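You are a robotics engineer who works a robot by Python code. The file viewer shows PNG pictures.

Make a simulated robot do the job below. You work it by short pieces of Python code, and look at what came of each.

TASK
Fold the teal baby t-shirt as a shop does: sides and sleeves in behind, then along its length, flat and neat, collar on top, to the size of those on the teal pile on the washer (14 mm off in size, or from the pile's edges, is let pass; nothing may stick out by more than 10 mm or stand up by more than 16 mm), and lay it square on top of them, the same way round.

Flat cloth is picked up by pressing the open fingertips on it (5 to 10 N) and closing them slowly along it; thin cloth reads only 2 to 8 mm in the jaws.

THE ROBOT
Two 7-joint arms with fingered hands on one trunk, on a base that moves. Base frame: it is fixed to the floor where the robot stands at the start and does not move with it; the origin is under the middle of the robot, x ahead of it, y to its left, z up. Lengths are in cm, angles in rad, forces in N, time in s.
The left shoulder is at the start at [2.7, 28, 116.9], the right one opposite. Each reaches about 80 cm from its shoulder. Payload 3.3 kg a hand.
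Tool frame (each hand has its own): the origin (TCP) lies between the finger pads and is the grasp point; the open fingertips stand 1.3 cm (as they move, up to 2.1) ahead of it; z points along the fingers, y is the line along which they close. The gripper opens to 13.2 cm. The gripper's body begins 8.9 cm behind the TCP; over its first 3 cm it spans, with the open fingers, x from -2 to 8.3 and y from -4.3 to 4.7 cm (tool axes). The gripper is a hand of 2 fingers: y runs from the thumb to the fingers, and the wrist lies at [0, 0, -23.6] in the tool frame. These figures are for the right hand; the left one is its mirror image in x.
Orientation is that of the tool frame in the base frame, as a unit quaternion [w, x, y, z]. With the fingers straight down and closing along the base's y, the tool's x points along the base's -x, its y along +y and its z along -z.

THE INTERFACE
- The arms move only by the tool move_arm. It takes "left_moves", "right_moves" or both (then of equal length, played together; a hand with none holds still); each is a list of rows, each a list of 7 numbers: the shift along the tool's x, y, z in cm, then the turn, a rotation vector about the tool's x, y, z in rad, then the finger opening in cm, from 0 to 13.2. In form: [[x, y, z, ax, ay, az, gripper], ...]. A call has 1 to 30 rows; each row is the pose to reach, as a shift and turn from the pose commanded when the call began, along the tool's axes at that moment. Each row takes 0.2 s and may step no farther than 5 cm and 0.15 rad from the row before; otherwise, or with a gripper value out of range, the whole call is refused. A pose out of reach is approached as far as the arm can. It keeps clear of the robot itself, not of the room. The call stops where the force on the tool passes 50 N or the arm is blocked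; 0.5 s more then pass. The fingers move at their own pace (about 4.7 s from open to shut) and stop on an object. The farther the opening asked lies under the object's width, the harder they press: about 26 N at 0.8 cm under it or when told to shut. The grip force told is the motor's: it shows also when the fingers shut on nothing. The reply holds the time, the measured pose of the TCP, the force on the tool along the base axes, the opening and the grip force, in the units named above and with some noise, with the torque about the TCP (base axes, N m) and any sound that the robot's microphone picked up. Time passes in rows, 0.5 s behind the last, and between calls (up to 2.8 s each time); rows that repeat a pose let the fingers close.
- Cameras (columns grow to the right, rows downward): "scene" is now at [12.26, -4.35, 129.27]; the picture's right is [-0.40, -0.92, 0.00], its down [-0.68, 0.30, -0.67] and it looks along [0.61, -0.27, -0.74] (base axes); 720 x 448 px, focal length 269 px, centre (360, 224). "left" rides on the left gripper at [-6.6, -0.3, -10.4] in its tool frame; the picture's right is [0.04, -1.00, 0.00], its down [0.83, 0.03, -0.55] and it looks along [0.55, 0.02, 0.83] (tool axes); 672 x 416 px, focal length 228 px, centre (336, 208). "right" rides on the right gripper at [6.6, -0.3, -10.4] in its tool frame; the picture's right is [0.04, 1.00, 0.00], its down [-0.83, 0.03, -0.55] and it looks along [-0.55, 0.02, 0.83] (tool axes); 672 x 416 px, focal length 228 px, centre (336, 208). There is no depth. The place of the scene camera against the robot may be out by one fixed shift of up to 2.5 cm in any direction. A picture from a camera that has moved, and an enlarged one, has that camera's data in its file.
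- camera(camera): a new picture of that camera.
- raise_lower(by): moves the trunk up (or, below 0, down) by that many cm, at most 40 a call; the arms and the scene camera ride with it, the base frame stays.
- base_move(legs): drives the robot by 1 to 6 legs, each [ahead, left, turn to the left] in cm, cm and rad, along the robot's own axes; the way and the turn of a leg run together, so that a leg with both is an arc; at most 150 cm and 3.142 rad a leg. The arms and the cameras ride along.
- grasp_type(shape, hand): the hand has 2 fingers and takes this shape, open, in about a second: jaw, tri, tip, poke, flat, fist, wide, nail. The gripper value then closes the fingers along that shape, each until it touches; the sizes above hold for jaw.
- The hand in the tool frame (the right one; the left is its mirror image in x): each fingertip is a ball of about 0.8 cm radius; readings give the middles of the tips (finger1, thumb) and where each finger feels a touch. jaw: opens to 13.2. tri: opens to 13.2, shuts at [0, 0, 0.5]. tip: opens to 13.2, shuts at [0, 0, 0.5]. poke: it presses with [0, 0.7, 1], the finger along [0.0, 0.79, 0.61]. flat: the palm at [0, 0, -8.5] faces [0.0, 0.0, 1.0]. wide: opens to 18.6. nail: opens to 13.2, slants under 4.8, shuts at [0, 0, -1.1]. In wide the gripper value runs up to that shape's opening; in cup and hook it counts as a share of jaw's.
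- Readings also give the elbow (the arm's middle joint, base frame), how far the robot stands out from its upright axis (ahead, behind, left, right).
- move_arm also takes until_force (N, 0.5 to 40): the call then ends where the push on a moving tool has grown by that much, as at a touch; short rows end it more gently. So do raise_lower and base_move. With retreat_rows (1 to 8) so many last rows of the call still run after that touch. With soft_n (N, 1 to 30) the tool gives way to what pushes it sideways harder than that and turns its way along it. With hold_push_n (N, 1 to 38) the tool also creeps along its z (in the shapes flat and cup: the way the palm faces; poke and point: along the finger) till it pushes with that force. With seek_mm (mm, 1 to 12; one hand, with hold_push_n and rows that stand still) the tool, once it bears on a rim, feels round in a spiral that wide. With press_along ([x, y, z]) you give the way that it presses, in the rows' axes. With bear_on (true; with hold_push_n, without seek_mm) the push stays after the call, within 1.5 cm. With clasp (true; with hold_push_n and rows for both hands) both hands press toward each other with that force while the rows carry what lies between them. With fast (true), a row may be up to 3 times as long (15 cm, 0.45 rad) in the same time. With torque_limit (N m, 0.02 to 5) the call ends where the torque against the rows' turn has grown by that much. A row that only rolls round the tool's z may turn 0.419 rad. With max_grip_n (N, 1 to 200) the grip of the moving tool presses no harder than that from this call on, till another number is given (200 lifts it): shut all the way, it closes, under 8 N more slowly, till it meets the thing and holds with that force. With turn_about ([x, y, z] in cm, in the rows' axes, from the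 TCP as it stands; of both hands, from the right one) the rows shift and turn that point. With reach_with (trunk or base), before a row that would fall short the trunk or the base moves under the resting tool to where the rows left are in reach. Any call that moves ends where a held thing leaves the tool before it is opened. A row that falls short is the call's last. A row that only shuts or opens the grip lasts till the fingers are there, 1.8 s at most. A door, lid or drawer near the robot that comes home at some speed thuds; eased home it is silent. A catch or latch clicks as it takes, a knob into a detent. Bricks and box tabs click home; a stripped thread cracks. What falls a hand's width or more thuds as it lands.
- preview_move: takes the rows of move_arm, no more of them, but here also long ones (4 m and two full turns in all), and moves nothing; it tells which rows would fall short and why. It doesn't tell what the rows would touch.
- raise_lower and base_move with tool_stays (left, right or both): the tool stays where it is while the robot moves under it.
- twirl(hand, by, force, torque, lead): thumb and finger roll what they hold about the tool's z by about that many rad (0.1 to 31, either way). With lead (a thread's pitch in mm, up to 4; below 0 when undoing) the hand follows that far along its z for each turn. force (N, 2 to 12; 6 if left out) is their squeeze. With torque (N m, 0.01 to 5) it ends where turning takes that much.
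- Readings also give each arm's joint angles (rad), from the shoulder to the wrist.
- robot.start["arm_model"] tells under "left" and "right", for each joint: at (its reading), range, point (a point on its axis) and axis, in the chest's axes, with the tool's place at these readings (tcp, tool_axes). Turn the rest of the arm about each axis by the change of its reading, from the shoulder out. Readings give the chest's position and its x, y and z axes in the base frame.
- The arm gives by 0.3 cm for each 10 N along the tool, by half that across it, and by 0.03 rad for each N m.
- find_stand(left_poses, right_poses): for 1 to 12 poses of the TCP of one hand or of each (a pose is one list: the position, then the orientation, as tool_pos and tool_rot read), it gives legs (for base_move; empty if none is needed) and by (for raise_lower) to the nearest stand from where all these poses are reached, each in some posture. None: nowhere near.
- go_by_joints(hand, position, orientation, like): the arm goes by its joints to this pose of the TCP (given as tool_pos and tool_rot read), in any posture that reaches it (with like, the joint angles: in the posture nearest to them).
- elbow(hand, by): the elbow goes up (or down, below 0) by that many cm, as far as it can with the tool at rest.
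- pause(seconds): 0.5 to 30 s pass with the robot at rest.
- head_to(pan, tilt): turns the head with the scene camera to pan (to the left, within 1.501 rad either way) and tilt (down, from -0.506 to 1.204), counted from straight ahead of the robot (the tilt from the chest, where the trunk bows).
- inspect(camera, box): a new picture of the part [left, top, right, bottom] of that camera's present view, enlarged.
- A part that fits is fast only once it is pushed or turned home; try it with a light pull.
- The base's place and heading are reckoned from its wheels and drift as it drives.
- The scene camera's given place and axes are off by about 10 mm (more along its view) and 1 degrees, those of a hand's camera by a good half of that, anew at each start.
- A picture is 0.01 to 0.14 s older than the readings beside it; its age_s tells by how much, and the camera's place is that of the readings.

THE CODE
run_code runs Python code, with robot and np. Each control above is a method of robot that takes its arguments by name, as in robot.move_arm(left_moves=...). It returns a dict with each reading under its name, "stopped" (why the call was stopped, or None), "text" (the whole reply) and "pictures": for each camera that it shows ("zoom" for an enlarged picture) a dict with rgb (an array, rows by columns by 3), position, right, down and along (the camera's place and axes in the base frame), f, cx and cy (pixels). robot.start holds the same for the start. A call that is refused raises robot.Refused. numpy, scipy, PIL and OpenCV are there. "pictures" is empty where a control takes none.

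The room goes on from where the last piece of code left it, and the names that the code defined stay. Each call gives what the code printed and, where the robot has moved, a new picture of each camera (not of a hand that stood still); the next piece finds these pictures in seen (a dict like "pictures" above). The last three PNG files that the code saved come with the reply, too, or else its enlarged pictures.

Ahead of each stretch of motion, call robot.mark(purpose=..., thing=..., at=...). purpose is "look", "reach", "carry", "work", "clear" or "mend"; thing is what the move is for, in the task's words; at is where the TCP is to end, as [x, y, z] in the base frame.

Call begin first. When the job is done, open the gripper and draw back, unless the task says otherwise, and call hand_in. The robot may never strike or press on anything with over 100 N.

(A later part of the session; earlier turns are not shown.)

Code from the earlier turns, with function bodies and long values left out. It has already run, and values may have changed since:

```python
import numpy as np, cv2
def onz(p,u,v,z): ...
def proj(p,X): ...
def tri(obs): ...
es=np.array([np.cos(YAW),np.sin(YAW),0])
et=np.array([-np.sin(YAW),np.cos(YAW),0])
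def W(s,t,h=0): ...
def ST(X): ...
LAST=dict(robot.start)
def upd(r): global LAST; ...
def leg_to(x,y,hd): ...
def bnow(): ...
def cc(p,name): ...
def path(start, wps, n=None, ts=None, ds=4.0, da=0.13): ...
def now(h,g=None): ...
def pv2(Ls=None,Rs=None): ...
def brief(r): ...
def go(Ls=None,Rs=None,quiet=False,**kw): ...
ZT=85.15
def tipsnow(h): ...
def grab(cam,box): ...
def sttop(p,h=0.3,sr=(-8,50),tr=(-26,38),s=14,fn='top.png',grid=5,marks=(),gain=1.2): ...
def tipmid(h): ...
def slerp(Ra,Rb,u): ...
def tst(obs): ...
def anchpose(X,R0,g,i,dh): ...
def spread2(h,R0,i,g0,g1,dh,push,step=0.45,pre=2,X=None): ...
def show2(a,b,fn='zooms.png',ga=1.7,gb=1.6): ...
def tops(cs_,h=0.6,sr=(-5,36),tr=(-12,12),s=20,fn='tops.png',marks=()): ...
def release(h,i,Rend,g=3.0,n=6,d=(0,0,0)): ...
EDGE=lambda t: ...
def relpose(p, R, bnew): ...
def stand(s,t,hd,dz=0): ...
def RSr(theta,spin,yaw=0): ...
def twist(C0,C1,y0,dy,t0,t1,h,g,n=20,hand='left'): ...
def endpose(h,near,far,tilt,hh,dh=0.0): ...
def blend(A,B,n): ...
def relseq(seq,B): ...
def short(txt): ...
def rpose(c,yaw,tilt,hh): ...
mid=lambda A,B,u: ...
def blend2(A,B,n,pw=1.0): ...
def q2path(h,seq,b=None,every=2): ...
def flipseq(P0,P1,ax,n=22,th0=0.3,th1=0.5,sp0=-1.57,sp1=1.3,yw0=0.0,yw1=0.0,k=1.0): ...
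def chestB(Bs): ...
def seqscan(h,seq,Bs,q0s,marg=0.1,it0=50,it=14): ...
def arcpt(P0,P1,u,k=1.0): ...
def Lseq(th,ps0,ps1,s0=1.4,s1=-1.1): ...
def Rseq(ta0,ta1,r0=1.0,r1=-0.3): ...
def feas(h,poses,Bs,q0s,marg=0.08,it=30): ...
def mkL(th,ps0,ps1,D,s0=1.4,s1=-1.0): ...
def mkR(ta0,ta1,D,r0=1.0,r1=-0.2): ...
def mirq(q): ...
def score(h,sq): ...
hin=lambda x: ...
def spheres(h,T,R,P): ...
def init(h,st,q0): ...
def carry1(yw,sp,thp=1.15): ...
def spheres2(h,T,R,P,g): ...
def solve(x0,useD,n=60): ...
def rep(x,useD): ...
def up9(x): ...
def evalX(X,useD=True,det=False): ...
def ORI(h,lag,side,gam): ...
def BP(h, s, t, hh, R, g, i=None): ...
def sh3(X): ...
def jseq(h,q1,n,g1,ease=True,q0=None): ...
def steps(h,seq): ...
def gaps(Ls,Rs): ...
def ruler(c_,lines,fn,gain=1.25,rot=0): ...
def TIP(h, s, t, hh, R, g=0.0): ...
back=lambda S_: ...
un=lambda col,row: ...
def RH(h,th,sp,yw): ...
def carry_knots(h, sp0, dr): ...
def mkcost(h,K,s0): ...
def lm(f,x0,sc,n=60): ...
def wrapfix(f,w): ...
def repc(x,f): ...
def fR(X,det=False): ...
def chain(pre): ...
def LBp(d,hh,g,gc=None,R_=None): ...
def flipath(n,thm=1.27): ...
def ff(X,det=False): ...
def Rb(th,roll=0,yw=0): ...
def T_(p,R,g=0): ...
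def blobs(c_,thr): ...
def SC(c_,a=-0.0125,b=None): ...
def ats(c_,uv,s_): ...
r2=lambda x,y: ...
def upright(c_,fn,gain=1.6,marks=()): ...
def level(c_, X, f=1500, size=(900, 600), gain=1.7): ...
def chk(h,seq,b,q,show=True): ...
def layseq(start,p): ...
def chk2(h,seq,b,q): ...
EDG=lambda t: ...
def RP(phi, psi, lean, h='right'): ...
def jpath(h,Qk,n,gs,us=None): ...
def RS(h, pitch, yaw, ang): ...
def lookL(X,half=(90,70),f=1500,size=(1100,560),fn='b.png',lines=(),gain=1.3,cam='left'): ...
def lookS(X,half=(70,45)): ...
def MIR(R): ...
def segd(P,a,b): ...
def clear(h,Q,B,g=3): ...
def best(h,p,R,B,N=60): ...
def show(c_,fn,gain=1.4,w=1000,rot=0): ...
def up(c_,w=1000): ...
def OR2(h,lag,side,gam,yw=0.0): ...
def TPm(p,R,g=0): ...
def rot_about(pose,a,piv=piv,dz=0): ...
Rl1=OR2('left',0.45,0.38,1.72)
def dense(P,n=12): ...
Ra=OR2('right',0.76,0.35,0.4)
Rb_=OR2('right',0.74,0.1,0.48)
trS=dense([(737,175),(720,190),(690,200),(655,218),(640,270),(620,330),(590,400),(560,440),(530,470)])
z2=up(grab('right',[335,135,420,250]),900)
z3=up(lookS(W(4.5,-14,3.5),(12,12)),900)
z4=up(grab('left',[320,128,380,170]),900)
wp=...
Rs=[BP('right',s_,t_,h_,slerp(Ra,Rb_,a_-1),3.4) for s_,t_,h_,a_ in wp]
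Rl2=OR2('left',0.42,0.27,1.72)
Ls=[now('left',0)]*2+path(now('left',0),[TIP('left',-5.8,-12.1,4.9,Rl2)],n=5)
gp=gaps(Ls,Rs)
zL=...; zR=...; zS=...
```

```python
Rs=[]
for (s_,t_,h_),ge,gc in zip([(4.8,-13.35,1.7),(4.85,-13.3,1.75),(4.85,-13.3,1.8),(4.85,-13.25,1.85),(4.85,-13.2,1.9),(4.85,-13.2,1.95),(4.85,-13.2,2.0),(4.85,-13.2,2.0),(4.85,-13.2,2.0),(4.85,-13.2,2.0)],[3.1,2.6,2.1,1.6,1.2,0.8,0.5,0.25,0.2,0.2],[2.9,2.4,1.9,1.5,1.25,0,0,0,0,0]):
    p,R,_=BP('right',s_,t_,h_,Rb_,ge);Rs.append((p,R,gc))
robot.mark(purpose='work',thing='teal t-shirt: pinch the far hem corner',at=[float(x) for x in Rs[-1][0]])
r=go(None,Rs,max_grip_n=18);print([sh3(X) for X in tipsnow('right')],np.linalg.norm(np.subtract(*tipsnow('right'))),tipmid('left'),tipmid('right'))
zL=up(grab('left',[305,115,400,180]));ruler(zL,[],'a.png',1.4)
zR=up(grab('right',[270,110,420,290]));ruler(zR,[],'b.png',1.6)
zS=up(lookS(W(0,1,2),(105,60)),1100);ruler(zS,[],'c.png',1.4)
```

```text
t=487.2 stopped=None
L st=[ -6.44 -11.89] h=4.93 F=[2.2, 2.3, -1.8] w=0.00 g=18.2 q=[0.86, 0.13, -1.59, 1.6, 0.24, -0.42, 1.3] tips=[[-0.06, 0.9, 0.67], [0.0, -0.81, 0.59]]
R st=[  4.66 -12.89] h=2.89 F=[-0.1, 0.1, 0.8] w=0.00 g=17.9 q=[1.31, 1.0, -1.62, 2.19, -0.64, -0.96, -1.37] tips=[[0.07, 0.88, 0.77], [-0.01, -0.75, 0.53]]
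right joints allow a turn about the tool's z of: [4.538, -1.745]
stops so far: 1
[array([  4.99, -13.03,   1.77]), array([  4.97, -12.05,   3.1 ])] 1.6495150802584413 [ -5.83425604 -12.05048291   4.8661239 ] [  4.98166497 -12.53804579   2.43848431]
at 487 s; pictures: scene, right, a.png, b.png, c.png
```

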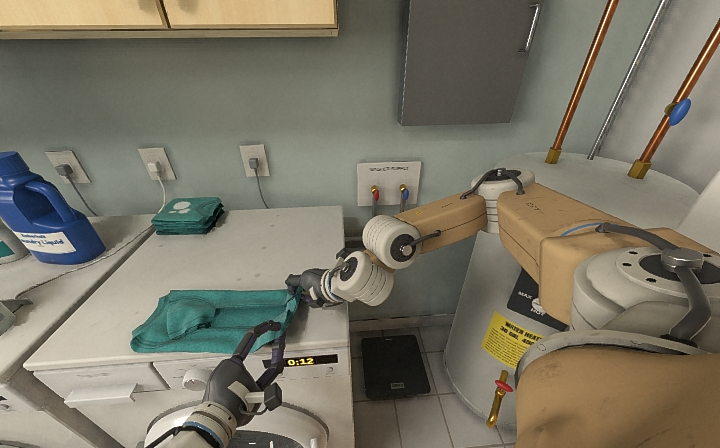

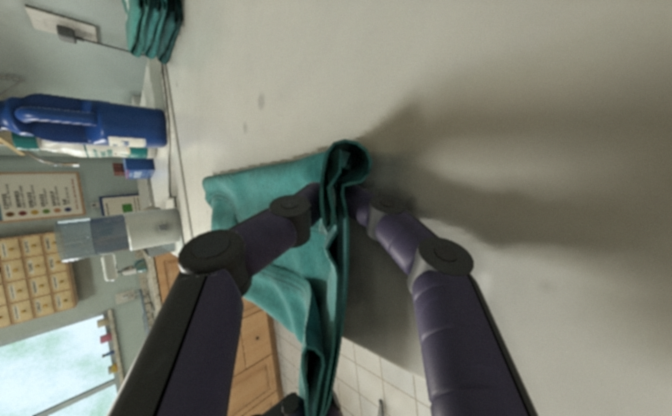

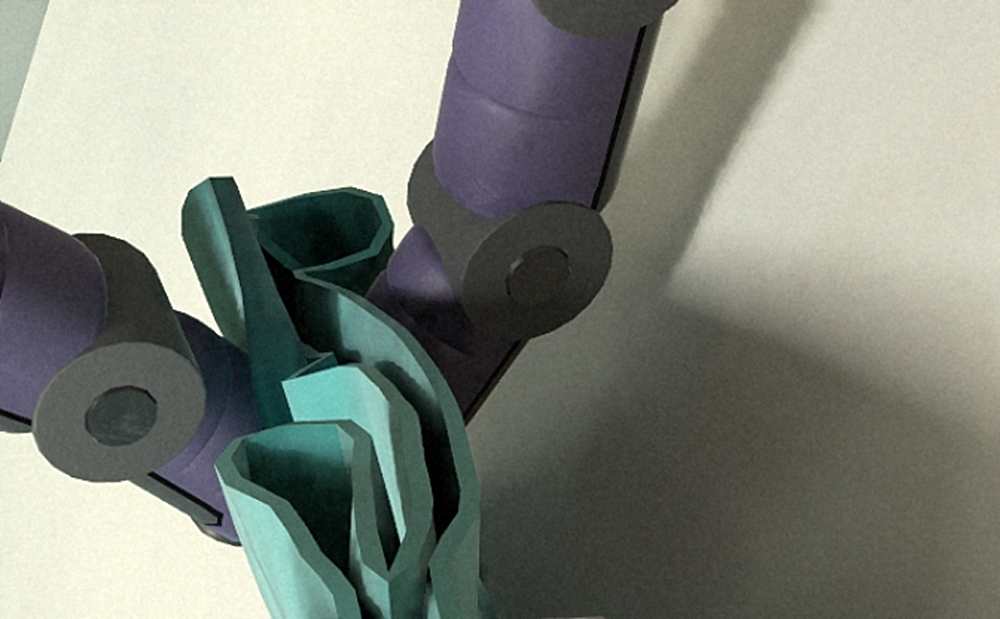

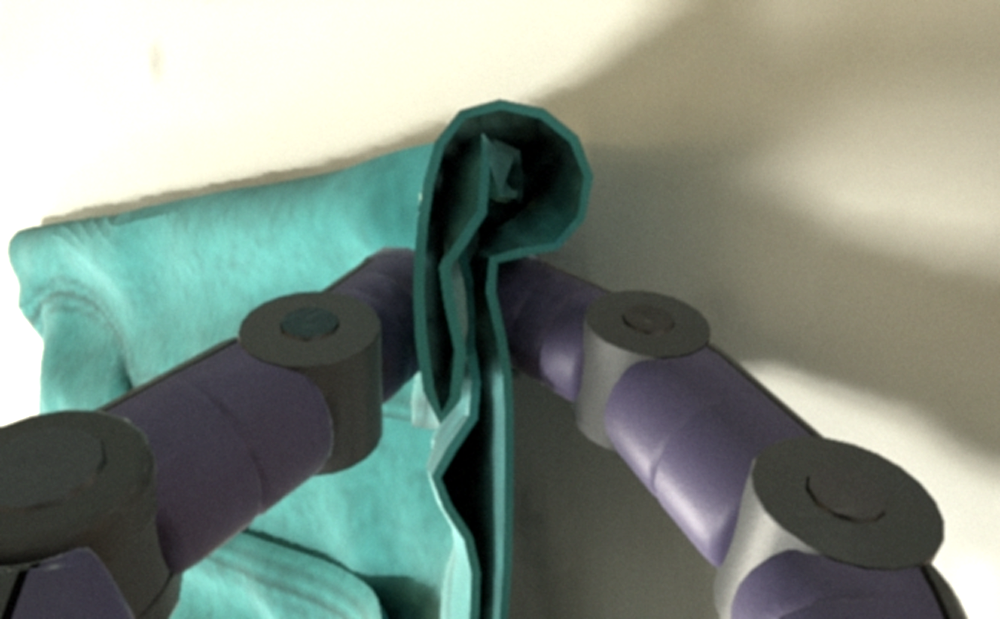

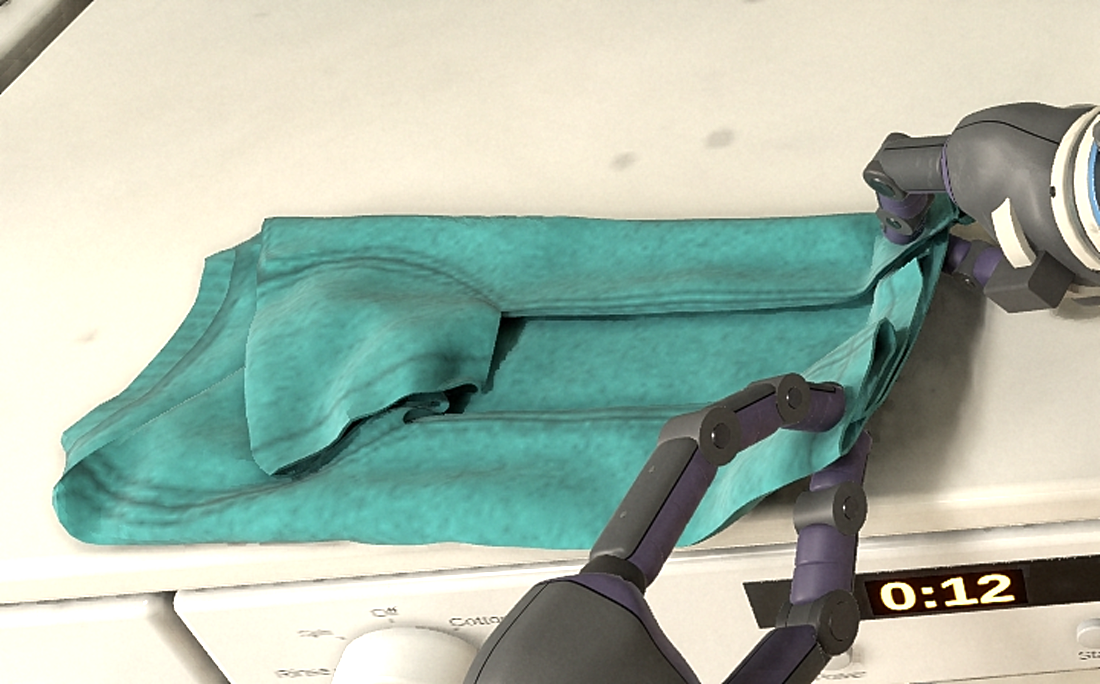

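```python
b0=bnow();sb=ST(np.array([b0[0],b0[1],0]));print(sb,b0)
LA=[TIP('left',-6.0,-9.6,8.8,OR2('left',0.85,0.1,1.68)),TIP('left',-6.3,-4.3,13.0,OR2('left',1.4,0.02,1.64))]
RA=[TIP('right',5.0,-10.0,8.8,OR2('right',0.95,0.03,0.52)),TIP('right',4.75,-4.1,13.4,OR2('right',1.2,-0.04,0.57))]
n=11
Ls=path(now('left',0.0),LA,n=n,ts=[0.5,1]);Rs=path(now('right',0.0),RA,n=n,ts=[0.5,1])
def seps(Ls,Rs): return [np.linalg.norm((a[0]+a[1]@np.mean(LAST['left_fingertips'],0))-(b[0]+b[1]@np.mean(LAST['right_fingertips'],0))).round(2) for a,b in zip(Ls,Rs)]
print(seps(Ls,Rs),gaps(Ls,Rs)[0],steps('left',Ls),steps('right',Rs),short(pv2(Ls,Rs)))
qL=q2path('left',Ls)[-1];qR=q2path('right',Rs)[-1];print(qL.round(2),qR.round(2))
LB=[TIP('left',-5.9,11.8,9.6,OR2('left',2.0,0,1.62)),TIP('left',-5.9,14.1,5.8,OR2('left',2.42,-0.06,1.6)),TIP('left',-5.9,14.9,3.1,OR2('left',2.65,-0.12,1.62))]
RB=[TIP('right',5.1,12.3,9.8,OR2('right',1.5,-0.12,0.62)),TIP('right',5.1,14.6,6.0,OR2('right',1.78,-0.28,0.72)),TIP('right',5.1,15.4,3.2,OR2('right',2.0,-0.42,0.82))]
for ds_,dt_ in [(0.4,12.5),(1.2,12.5),(1.2,14),(2,14)]:
    d=ds_*es+dt_*et;bk=lambda S_:[(p-d,R,g) for p,R,g in S_]
    L2=path(LA[-1],bk(LB),n=11);R2_=path(RA[-1],bk(RB),n=11)
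    print(ds_,dt_,chk2('left',L2,b0,qL)[0].max().round(2),chk2('right',R2_,b0,qR)[0].max().round(2),chk2('left',L2,b0,qL)[1][-1].round(2),chk2('right',R2_,b0,qR)[1][-1].round(2),gaps(Ls+L2,Rs+R2_)[0][11:].min(),short(pv2(Ls+L2,Rs+R2_)))
```

```text
[-48.09899543 -29.15677218] (-0.12, -50.22, 0.878, 0.22999999999998977)
[np.float64(11.01), np.float64(10.97), np.float64(10.96), np.float64(10.97), np.float64(10.99), np.float64(11.02), np.float64(11.05), np.float64(11.06), np.float64(11.07), np.float64(11.06), np.float64(11.06)] [6.  6.3 6.5 6.7 6.8 6.9 7.  7.  6.8 6.7 6.4] (np.float64(1.41), np.float64(0.101)) (np.float64(1.54), np.float64(0.048)) every row is in reach
[ 0.63  0.15 -1.28  1.69  0.37 -0.32  1.91] [ 1.93  0.3  -1.79  1.66 -1.44 -0.38 -0.93]
0.4 12.5 0.0 1.62 [ 0.38  0.05 -0.88  1.47  0.12 -0.21  2.92] [ 1.43 -0.32 -1.2   0.31 -1.14 -1.19 -2.66] 2.9 [('right', '18, 19, 20, 21, 22', " meet the robot's body")]
1.2 12.5 0.0 2.18 [ 0.36  0.07 -0.88  1.51  0.12 -0.22  2.92] [ 1.42 -0.32 -1.18  0.34 -1.17 -1.22 -2.63] 2.9 [('right', '18, 19, 20, 21, 22', " meet the robot's body")]
1.2 14 0.0 1.59 [ 0.36  0.07 -0.94  1.52  0.19 -0.23  2.92] [ 1.65 -0.32 -2.13  0.7  -1.39 -0.28 -1.88] 3.2 [('right', '19, 20, 21, 22', " meet the robot's body")]
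2 14 0.01 1.86 [ 0.34  0.09 -0.95  1.55  0.19 -0.24  2.92] [ 1.68 -0.32 -2.15  0.77 -1.39 -0.25 -1.82] 3.2 [('right', '19, 20, 21, 22', " meet the robot's body")]
at 487 s; pictures: scene
```

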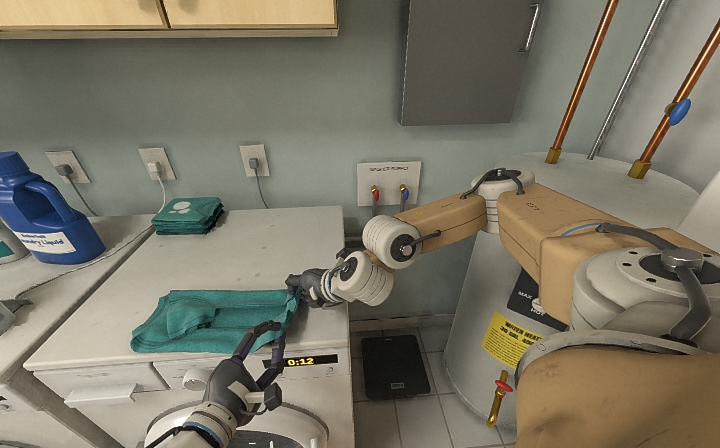

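```python
LA=[TIP('left',-6.0,-10.3,8.0,OR2('left',0.85,0.1,1.68)),TIP('left',-6.3,-7.0,11.4,OR2('left',1.4,0.02,1.64))]
RA=[TIP('right',5.0,-10.7,7.8,OR2('right',0.95,0.03,0.52)),TIP('right',4.75,-6.9,11.8,OR2('right',1.2,-0.04,0.57))]
Ls=path(now('left',0.0),LA,n=n,ts=[0.5,1]);Rs=path(now('right',0.0),RA,n=n,ts=[0.5,1])
qL=q2path('left',Ls)[-1];qR=q2path('right',Rs)[-1];print(qL.round(2),qR.round(2))
for ds_,dt_ in [(0.4,16),(0.4,17),(0.4,18),(-0.6,17)]:
  for RBo in ([(1.5,-0.12,0.62),(1.78,-0.28,0.72),(2.0,-0.42,0.82)],[(1.5,-0.15,0.68),(1.78,-0.35,0.8),(2.0,-0.5,0.9)]):
    RB=[TIP('right',*p_,OR2('right',*o_)) for p_,o_ in zip([(5.1,12.6,9.3),(5.1,14.6,6.0),(5.1,15.4,3.2)],RBo)]
    LB=[TIP('left',-5.9,12.2,9.1,OR2('left',2.0,0,1.62)),TIP('left',-5.9,14.1,5.8,OR2('left',2.42,-0.06,1.6)),TIP('left',-5.9,14.9,3.1,OR2('left',2.65,-0.12,1.62))]
    d=ds_*es+dt_*et;bk=lambda S_:[(p-d,R,g) for p,R,g in S_]
    L2=path(LA[-1],bk(LB),n=11);R2_=path(RA[-1],bk(RB),n=11)
    print(ds_,dt_,chk2('left',L2,b0,qL)[0].max().round(2),chk2('right',R2_,b0,qR)[0].max().round(2),chk2('left',L2,b0,qL)[1][-1].round(2),chk2('right',R2_,b0,qR)[1][-1].round(2),gaps(Ls+L2,Rs+R2_)[0][11:].min(),short(pv2(Ls+L2,Rs+R2_)))
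```

```text
[ 0.58  0.1  -1.31  1.65  0.43 -0.3   1.84] [ 1.93  0.38 -1.82  1.81 -1.45 -0.42 -0.85]
0.4 16 0.0 0.05 [ 0.34  0.01 -0.96  1.49  0.21 -0.24  2.87] [ 1.69 -0.32 -2.23  0.78 -1.39 -0.19 -1.79] 3.2 [('right', '22', " meet the robot's body")]
0.4 16 0.0 0.01 [ 0.34  0.01 -0.96  1.49  0.21 -0.24  2.87] [ 1.79 -0.26 -2.33  1.12 -1.28 -0.24 -1.61] 2.4 every row is in reach
0.4 17 0.0 0.01 [ 0.33 -0.01 -0.97  1.5   0.23 -0.24  2.85] [ 1.76 -0.31 -2.35  0.94 -1.33 -0.09 -1.66] 3.2 every row is in reach
0.4 17 0.0 0.01 [ 0.33 -0.01 -0.97  1.5   0.23 -0.24  2.85] [ 1.81 -0.23 -2.32  1.2  -1.29 -0.25 -1.56] 2.4 every row is in reach
0.4 18 0.0 0.01 [ 0.31 -0.03 -0.98  1.5   0.25 -0.24  2.83] [ 1.78 -0.28 -2.33  1.04 -1.34 -0.11 -1.61] 3.2 every row is in reach
0.4 18 0.0 0.02 [ 0.31 -0.03 -0.98  1.5   0.25 -0.24  2.83] [ 1.82 -0.2  -2.32  1.27 -1.29 -0.27 -1.52] 2.4 every row is in reach
-0.6 17 0.0 0.0 [ 0.34 -0.04 -0.95  1.45  0.22 -0.23  2.84] [ 1.75 -0.29 -2.33  0.91 -1.33 -0.11 -1.7 ] 3.2 every row is in reach
-0.6 17 0.0 0.01 [ 0.34 -0.04 -0.95  1.45  0.22 -0.23  2.84] [ 1.79 -0.2  -2.31  1.17 -1.28 -0.27 -1.61] 2.4 every row is in reach
at 487 s; pictures: scene
```

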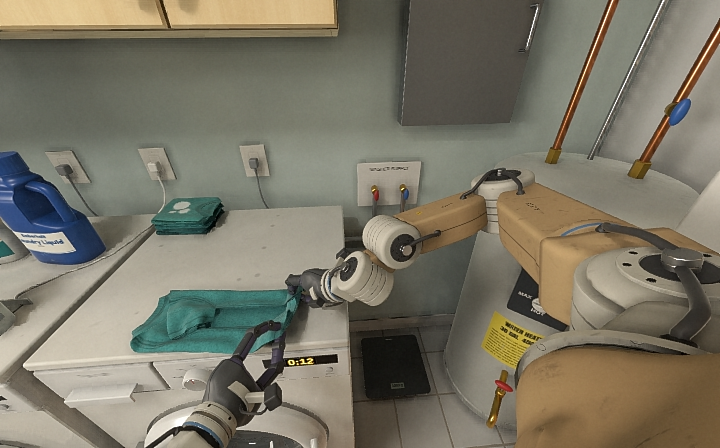

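```python
LA=[TIP('left',-6.0,-10.0,8.0,OR2('left',0.85,0.1,1.68)),TIP('left',-6.3,-6.6,11.2,OR2('left',1.4,0.02,1.64))]
RA=[TIP('right',5.0,-10.4,7.8,OR2('right',0.95,0.03,0.52)),TIP('right',4.75,-6.5,11.6,OR2('right',1.2,-0.04,0.57))]
Ls=path(now('left',0.0),LA,n=n,ts=[0.5,1]);Rs=path(now('right',0.0),RA,n=n,ts=[0.5,1])
print(short(pv2(Ls,Rs)),steps('left',Ls))
robot.mark(purpose='work',thing='teal t-shirt: fold the hem half over the collar half',at=[float(x) for x in W(5.1,15.4,3.6)])
r=go(Ls,Rs);print(tipmid('left'),tipmid('right'))
zS=up(lookS(W(0,2,4),(100,62)),1100);ruler(zS,[],'c.png',1.4)
```

```text
every row is in reach (np.float64(0.92), np.float64(0.101))
t=490.0 stopped=None
L st=[-6.96 -6.64] h=11.11 F=[1.8, 3.1, -2.3] w=0.00 g=17.5 q=[0.6, 0.12, -1.34, 1.67, 0.45, -0.3, 1.85] tips=[[-0.06, 0.9, 0.67], [0.0, -0.81, 0.59]]
R st=[ 4.33 -6.66] h=12.16 F=[0.1, -0.2, 0.4] w=0.00 g=18.1 q=[1.96, 0.35, -1.86, 1.82, -1.42, -0.39, -0.83] tips=[[0.07, 0.88, 0.77], [-0.01, -0.75, 0.53]]
left joints allow a turn about the tool's z of: [5.585, -1.571]
right joints allow a turn about the tool's z of: [3.84, -2.269]
stops so far: 1
[-6.3316419  -6.62055743 11.1895283 ] [ 4.70774646 -6.50926493 11.64660296]
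at 490 s; pictures: scene, right, left, c.png
```

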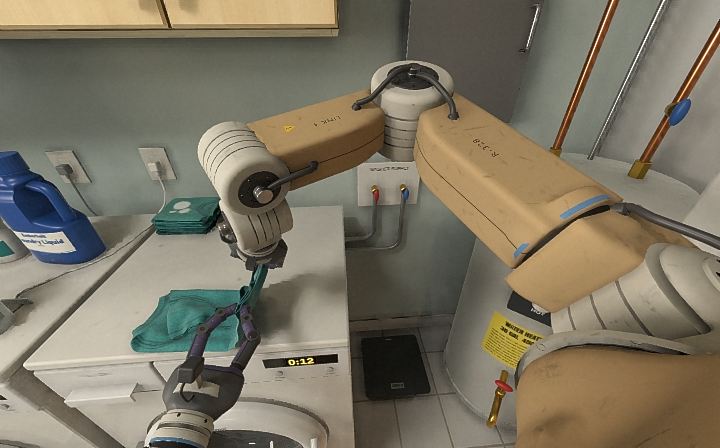

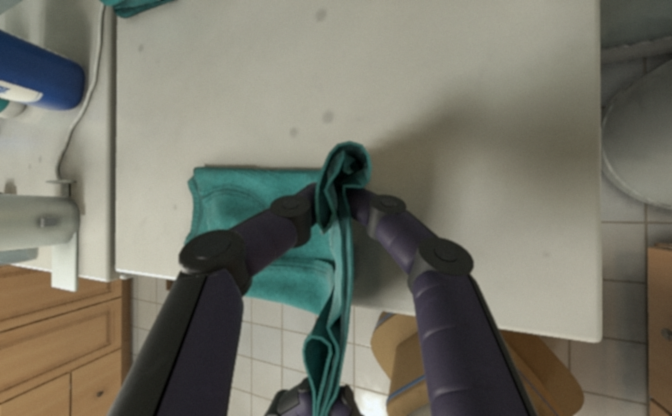

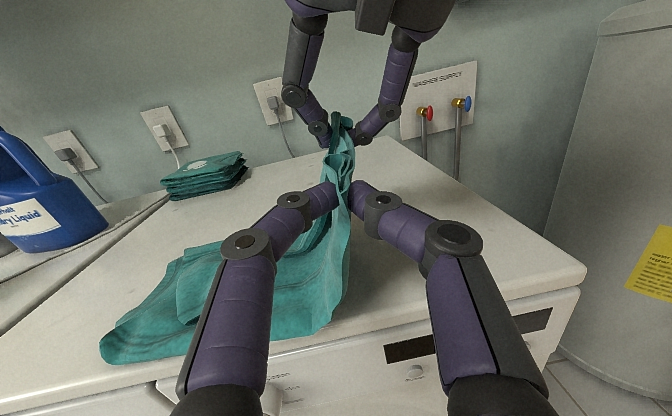

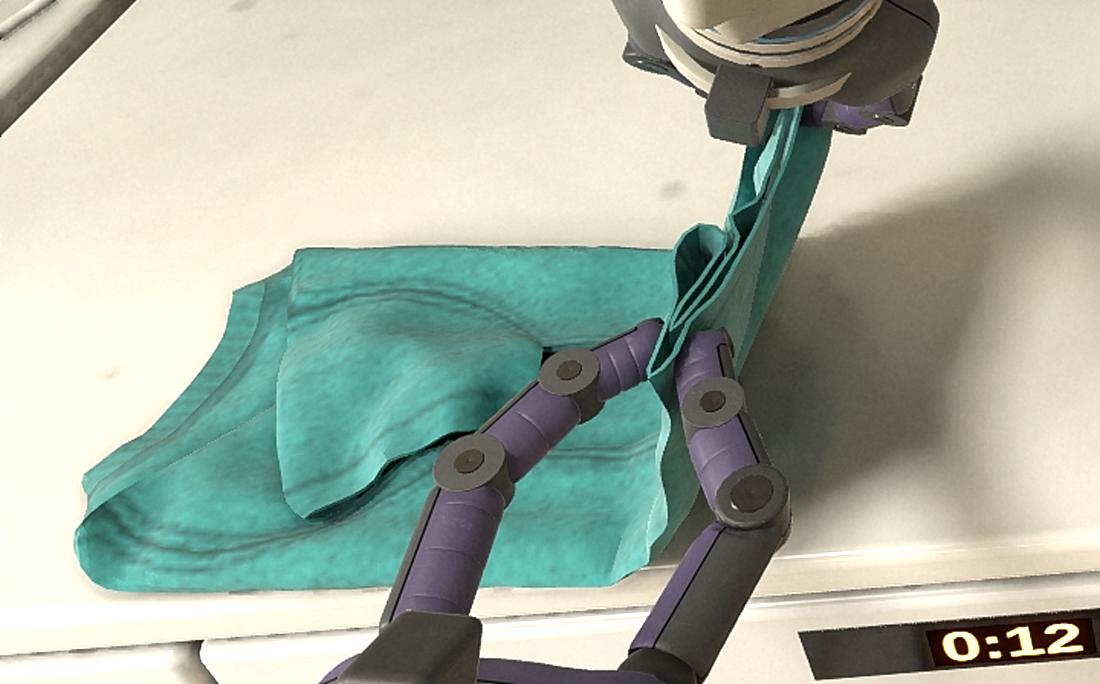

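```python
x0,y0,h0=LAST['robot x, y, heading'];d=0.4*es+17*et;leg=leg_to(x0+d[0],y0+d[1],h0);print(leg)
r=upd(robot.base_move(legs=[leg]));brief(r);print(r['robot x, y, heading'],tipmid('left'),tipmid('right'))
zS=up(lookS(W(0,9,4),(85,62)),1100);ruler(zS,[],'c.png',1.4)
cR=cc(robot.camera(camera='right')['pictures']['right'],'right');sttop(cR,h=0.5,sr=(-12,16),tr=(-6,26),s=28,grid=2,fn='top.png',marks=[[(EDG(t),t) for t in (-23,34)]])
zL=up(grab('left',[150,130,560,416]));ruler(zL,[],'a.png',1.4)
```

```text
[12.392531783060878, 11.644103915966479, 0.0]
t=492.9 stopped=None
L st=[-6.27 10.47] h=11.15 F=[2.0, 2.9, -2.2] w=0.00 g=18.0 q=[0.59, 0.11, -1.33, 1.67, 0.45, -0.3, 1.85] tips=[[-0.06, 0.9, 0.67], [0.0, -0.81, 0.59]]
R st=[ 4.95 10.46] h=12.14 F=[0.0, 0.2, 0.5] w=0.00 g=17.7 q=[1.96, 0.35, -1.86, 1.82, -1.42, -0.39, -0.83] tips=[[0.07, 0.88, 0.77], [-0.02, -0.76, 0.65]]
stops so far: 1
[-1.04, -32.43, 0.875] [-5.64704203 10.48260993 11.22908097] [ 5.35134086 10.63367028 11.57879369]
at 494 s; pictures: scene, right, left, c.png, top.png, a.png
```

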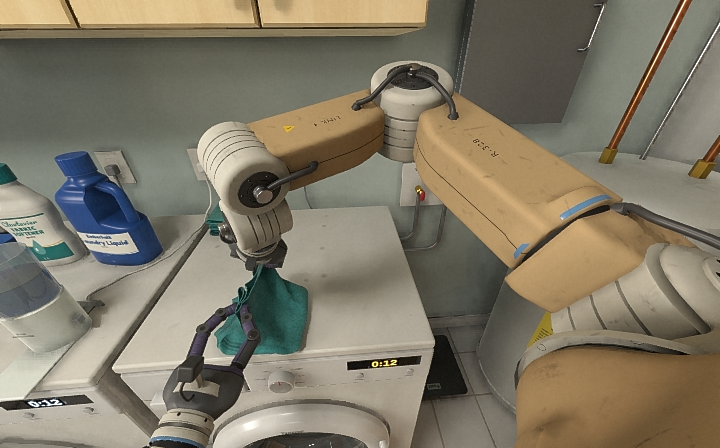

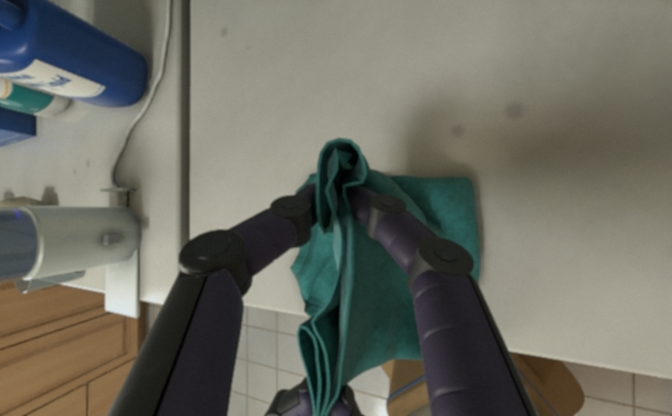

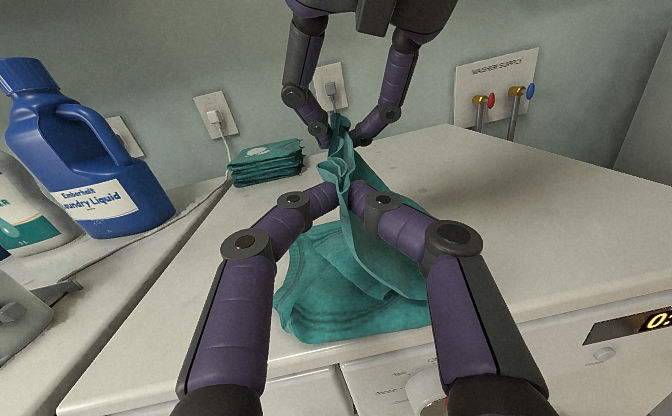

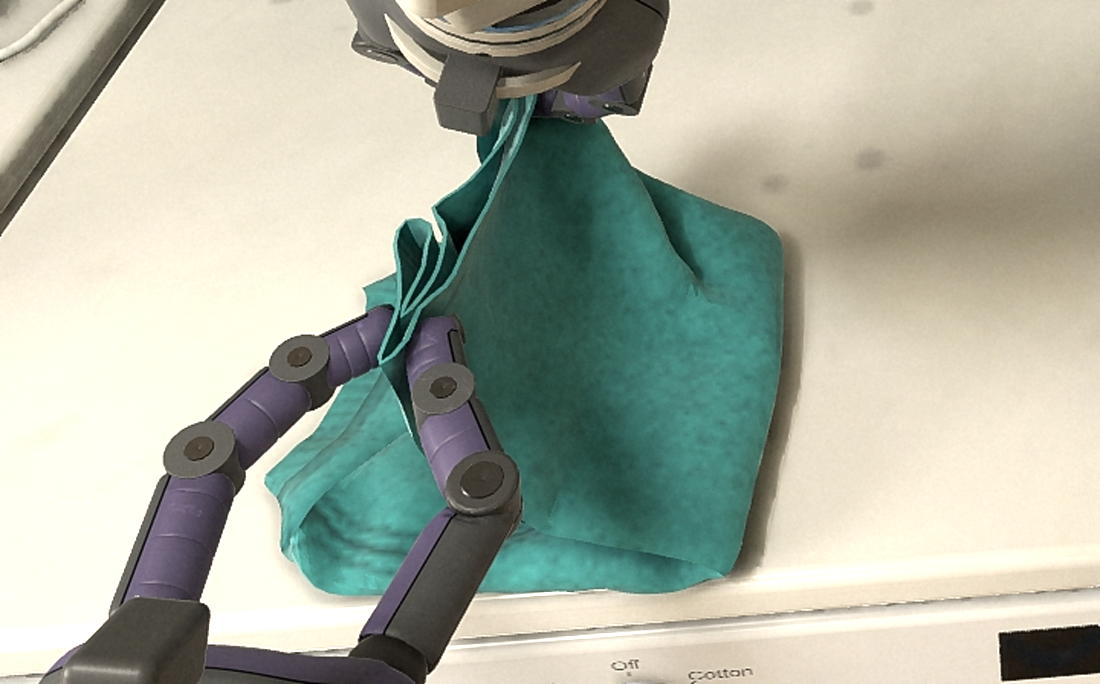

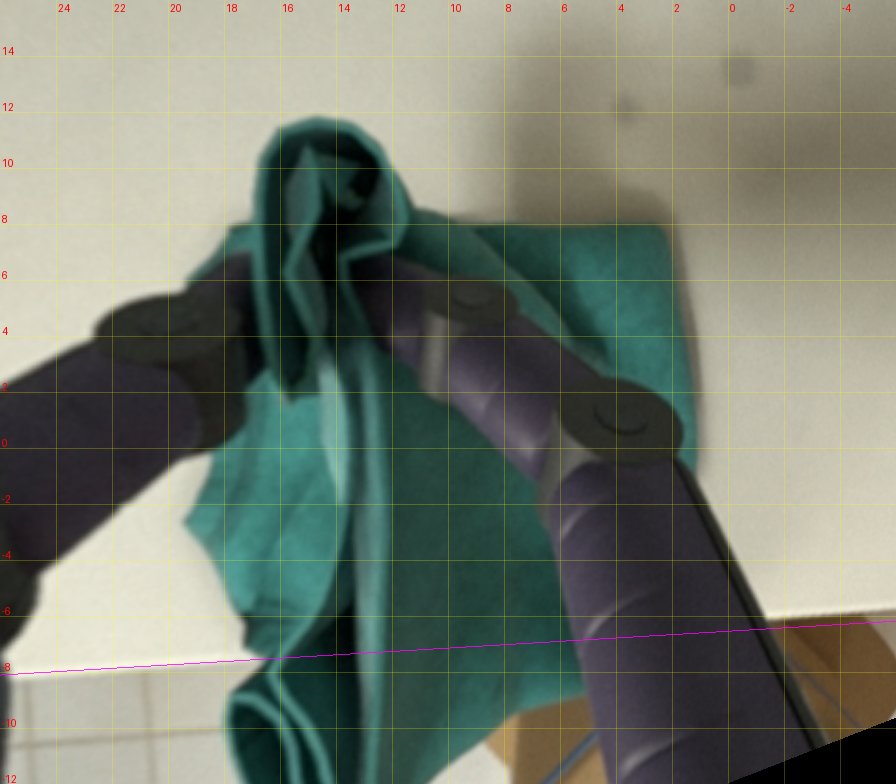

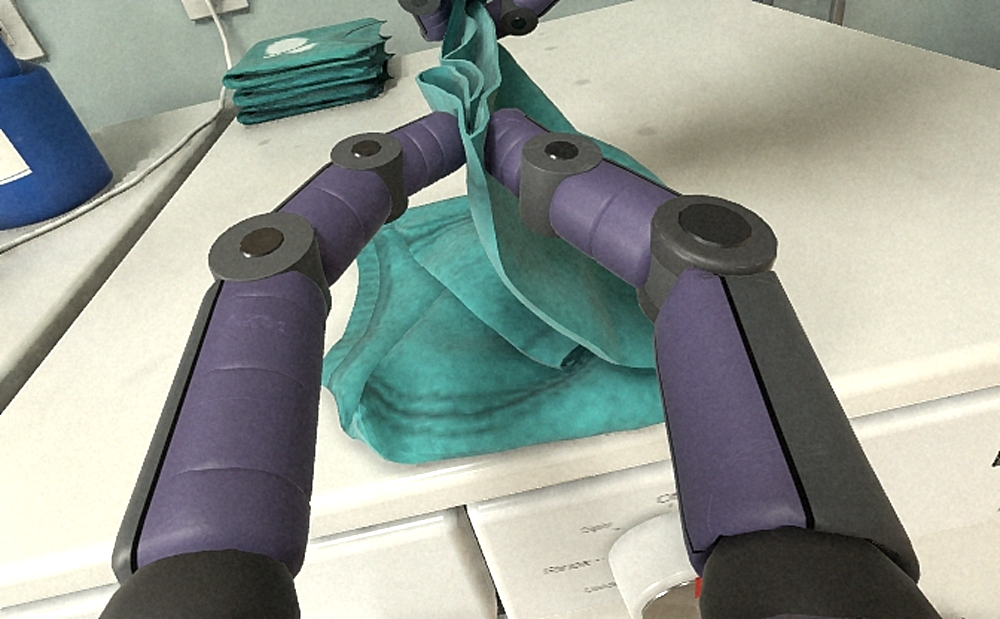

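```python
zR=up(grab('right',[270,120,500,380]));ruler(zR,[],'b.png',1.6)
print('neck near',tst([(zS,265,477),(zL,327,386)]),sh3(onz(zS,265,477,ZT+0.3)),sh3(onz(zL,327,386,ZT+0.3)))
print('neck far',sh3(onz(zS,365,287,ZT+0.4)))
print('near shoulder',sh3(onz(zS,330,594,ZT+0.3)),sh3(onz(zL,392,462,ZT+0.3)),tst([(zS,330,594),(zL,392,462)]))
print('fold near',[sh3(onz(zS,733,572,ZT+h_)) for h_ in (0.5,1.2)],'fold mid',[sh3(onz(zS,780,380,ZT+h_)) for h_ in (1,1.5)],'far',[sh3(onz(zS,778,232,ZT+h_)) for h_ in (1,1.5)])
print('near side',[sh3(onz(zS,u_,v_,ZT+0.2)) for u_,v_ in [(480,590),(650,594)]],[sh3(onz(zL,u_,v_,ZT+0.2)) for u_,v_ in [(500,447),(660,424)]])
```

```text
neck near (array([-2.97, 19.1 ,  0.19]), array([0.34, 0.34])) [-2.73 19.37  0.3 ] [-3.4  18.72  0.3 ]
neck far [ 5.98 19.25  0.4 ]
near shoulder [-7.18 15.11  0.3 ] [-7.04 15.53  0.3 ] (array([-5.95, 16.17, -1.61]), array([0.06, 0.06]))
fold near [array([-6.56,  1.65,  0.5 ]), array([-6.99,  1.47,  1.2 ])] fold mid [array([0.83, 1.25, 1.  ]), array([0.44, 1.13, 1.5 ])] far [array([8.31, 2.6 , 1.  ]), array([7.84, 2.46, 1.5 ])]
near side [array([-6.99, 10.14,  0.2 ]), array([-7.15,  4.37,  0.2 ])] [array([-7.02, 11.69,  0.2 ]), array([-7.05,  6.21,  0.2 ])]
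at 494 s; pictures: b.png
```

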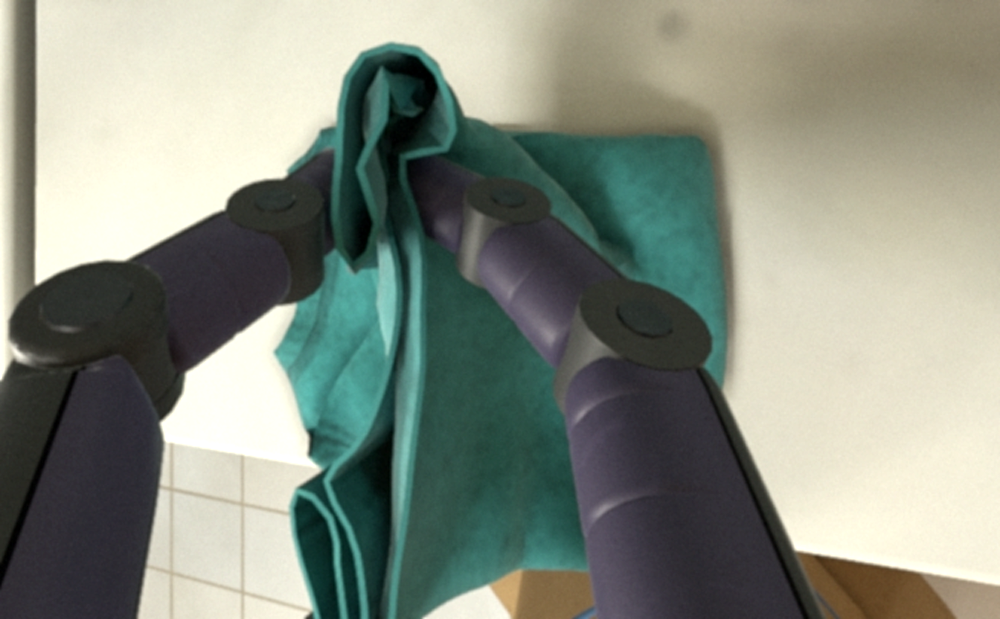

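```python
LB=[TIP('left',-5.6,12.6,8.9,OR2('left',1.95,0,1.62)),TIP('left',-5.55,14.3,5.8,OR2('left',2.42,-0.06,1.6))]
RB=[TIP('right',5.45,12.9,9.1,OR2('right',1.5,-0.14,0.65)),TIP('right',5.5,14.7,6.0,OR2('right',1.78,-0.31,0.76))]
Ls=path(now('left',0.0),LB,n=9,ts=[0.53,1]);Rs=path(now('right',0.0),RB,n=9,ts=[0.53,1])
ok=short(pv2(Ls,Rs));print(ok,steps('left',Ls),steps('right',Rs),gaps(Ls,Rs)[0],seps(Ls,Rs))
if ok=='every row is in reach':
    r=go(Ls,Rs);print(tipmid('left'),tipmid('right'))
    zS=up(lookS(W(0,10,3),(70,56)),1100);ruler(zS,[],'c.png',1.4)
    zR=up(grab('right',[230,110,520,400]));ruler(zR,[],'b.png',1.6)
    zL=up(grab('left',[170,110,560,416]));ruler(zL,[],'a.png',1.4)
```

```text
every row is in reach (np.float64(0.89), np.float64(0.115)) (np.float64(0.93), np.float64(0.078)) [6.1 5.9 5.6 5.4 5.1 4.8 4.5 4.2 3.9] [np.float64(11.02), np.float64(11.03), np.float64(11.04), np.float64(11.05), np.float64(11.06), np.float64(11.06), np.float64(11.06), np.float64(11.06), np.float64(11.06)]
t=497.2 stopped=None
L st=[-6.13 14.19] h=5.85 F=[2.2, 2.6, -2.5] w=0.00 g=17.9 q=[0.38, 0.04, -1.04, 1.57, 0.27, -0.26, 2.67] tips=[[-0.06, 0.9, 0.67], [0.0, -0.81, 0.59]]
R st=[ 5.02 14.68] h=6.50 F=[-0.1, -0.2, 0.7] w=0.00 g=17.9 q=[1.91, -0.19, -2.28, 1.23, -1.32, -0.11, -1.35] tips=[[0.07, 0.88, 0.77], [-0.02, -0.76, 0.65]]
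left joints allow a turn about the tool's z of: [6.283, -0.524]
right joints allow a turn about the tool's z of: [4.363, -1.222]
stops so far: 1
[-5.50312536 14.27994738  5.81907922] [ 5.53692861 14.68324334  6.00421789]
at 498 s; pictures: scene, right, left, c.png, b.png, a.png
```

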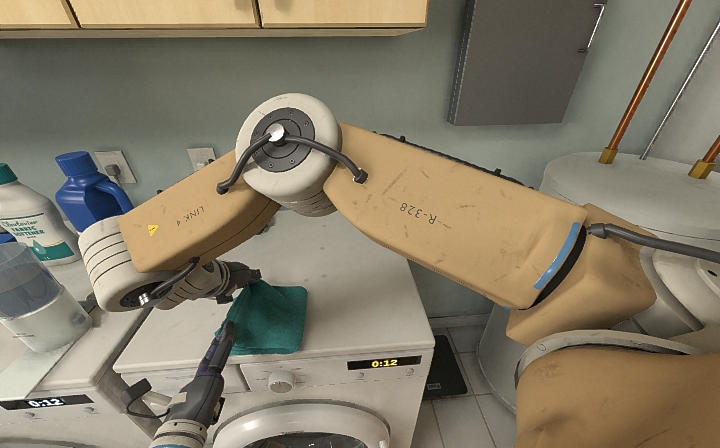

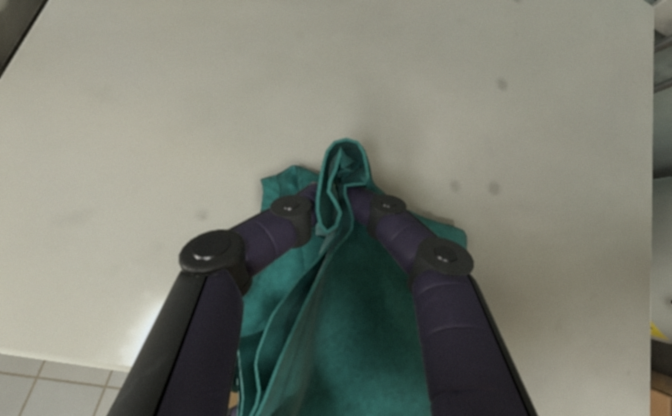

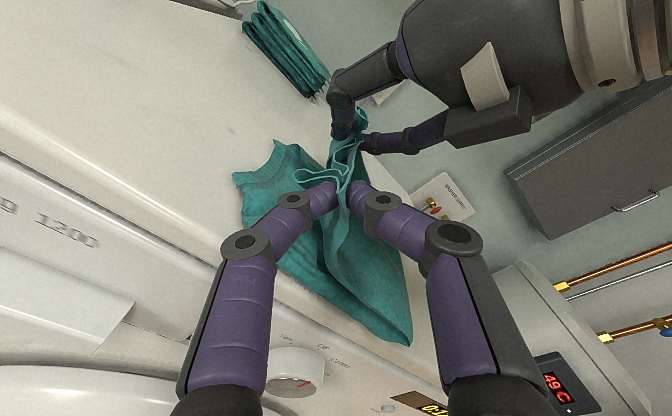

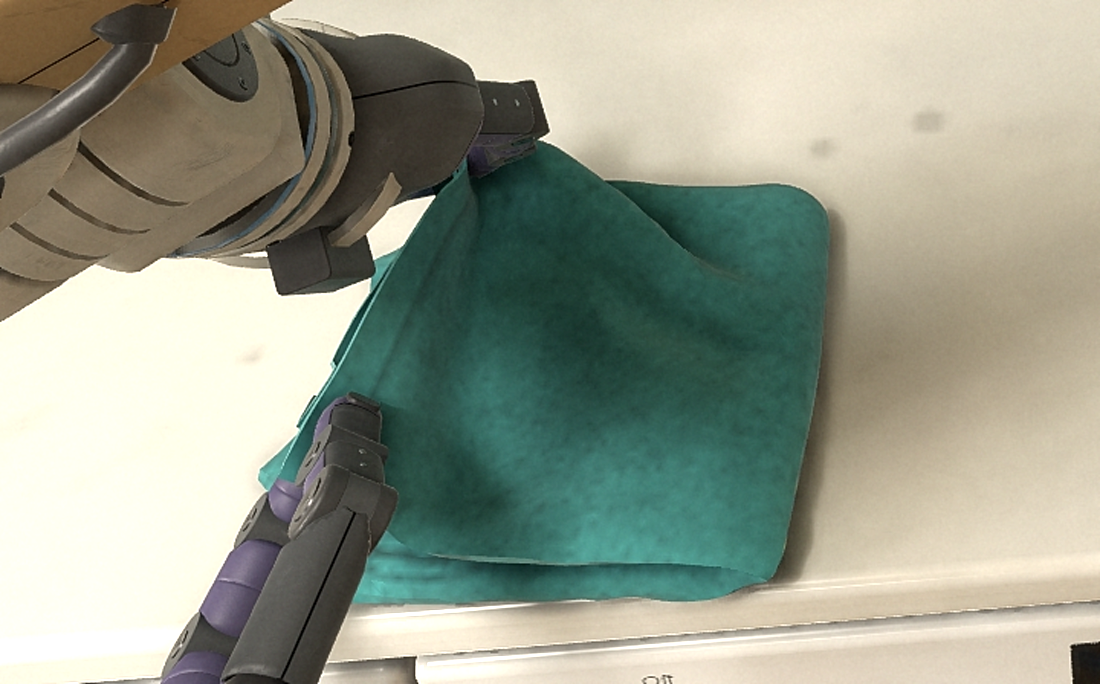

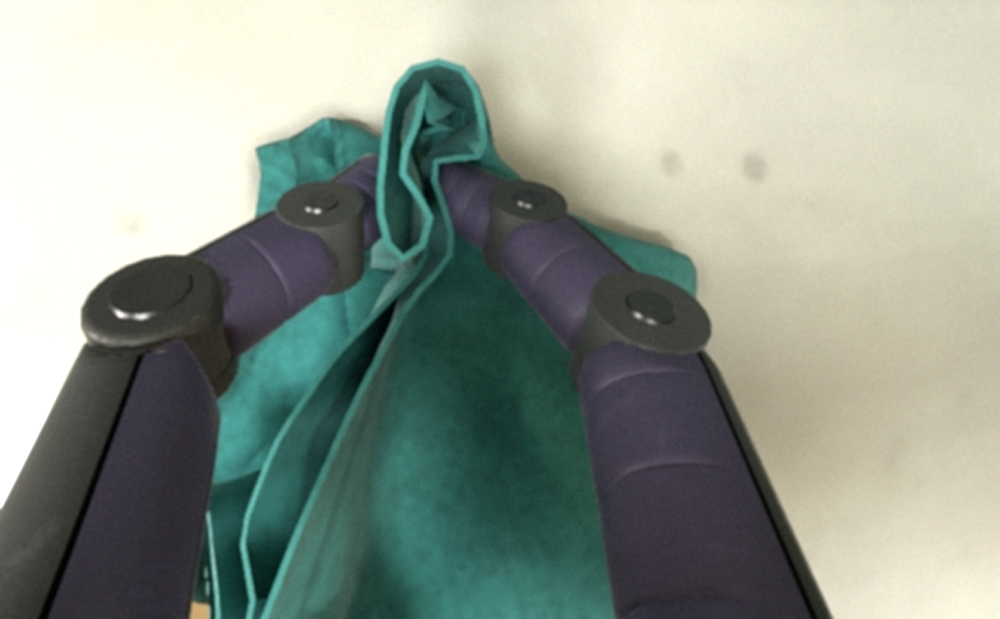

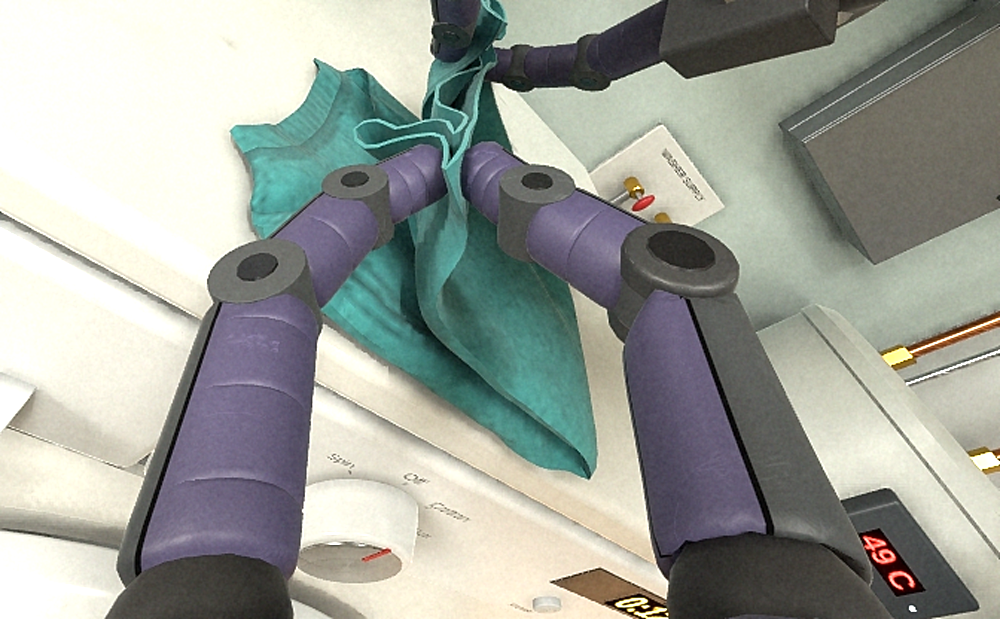

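```python
zL=lookL(W(-3,14,4),half=(110,100),f=1100,size=(1100,640),fn='a.png',gain=1.5)
zR=up(grab('right',[190,250,370,416]));ruler(zR,[],'b.png',1.6)
print(sh3(zL['position']),sh3(zR['position']))
```

```text
[-16.8   18.51  10.33] [ 2.67 16.36 17.68]
at 500 s; pictures: a.png, b.png
```

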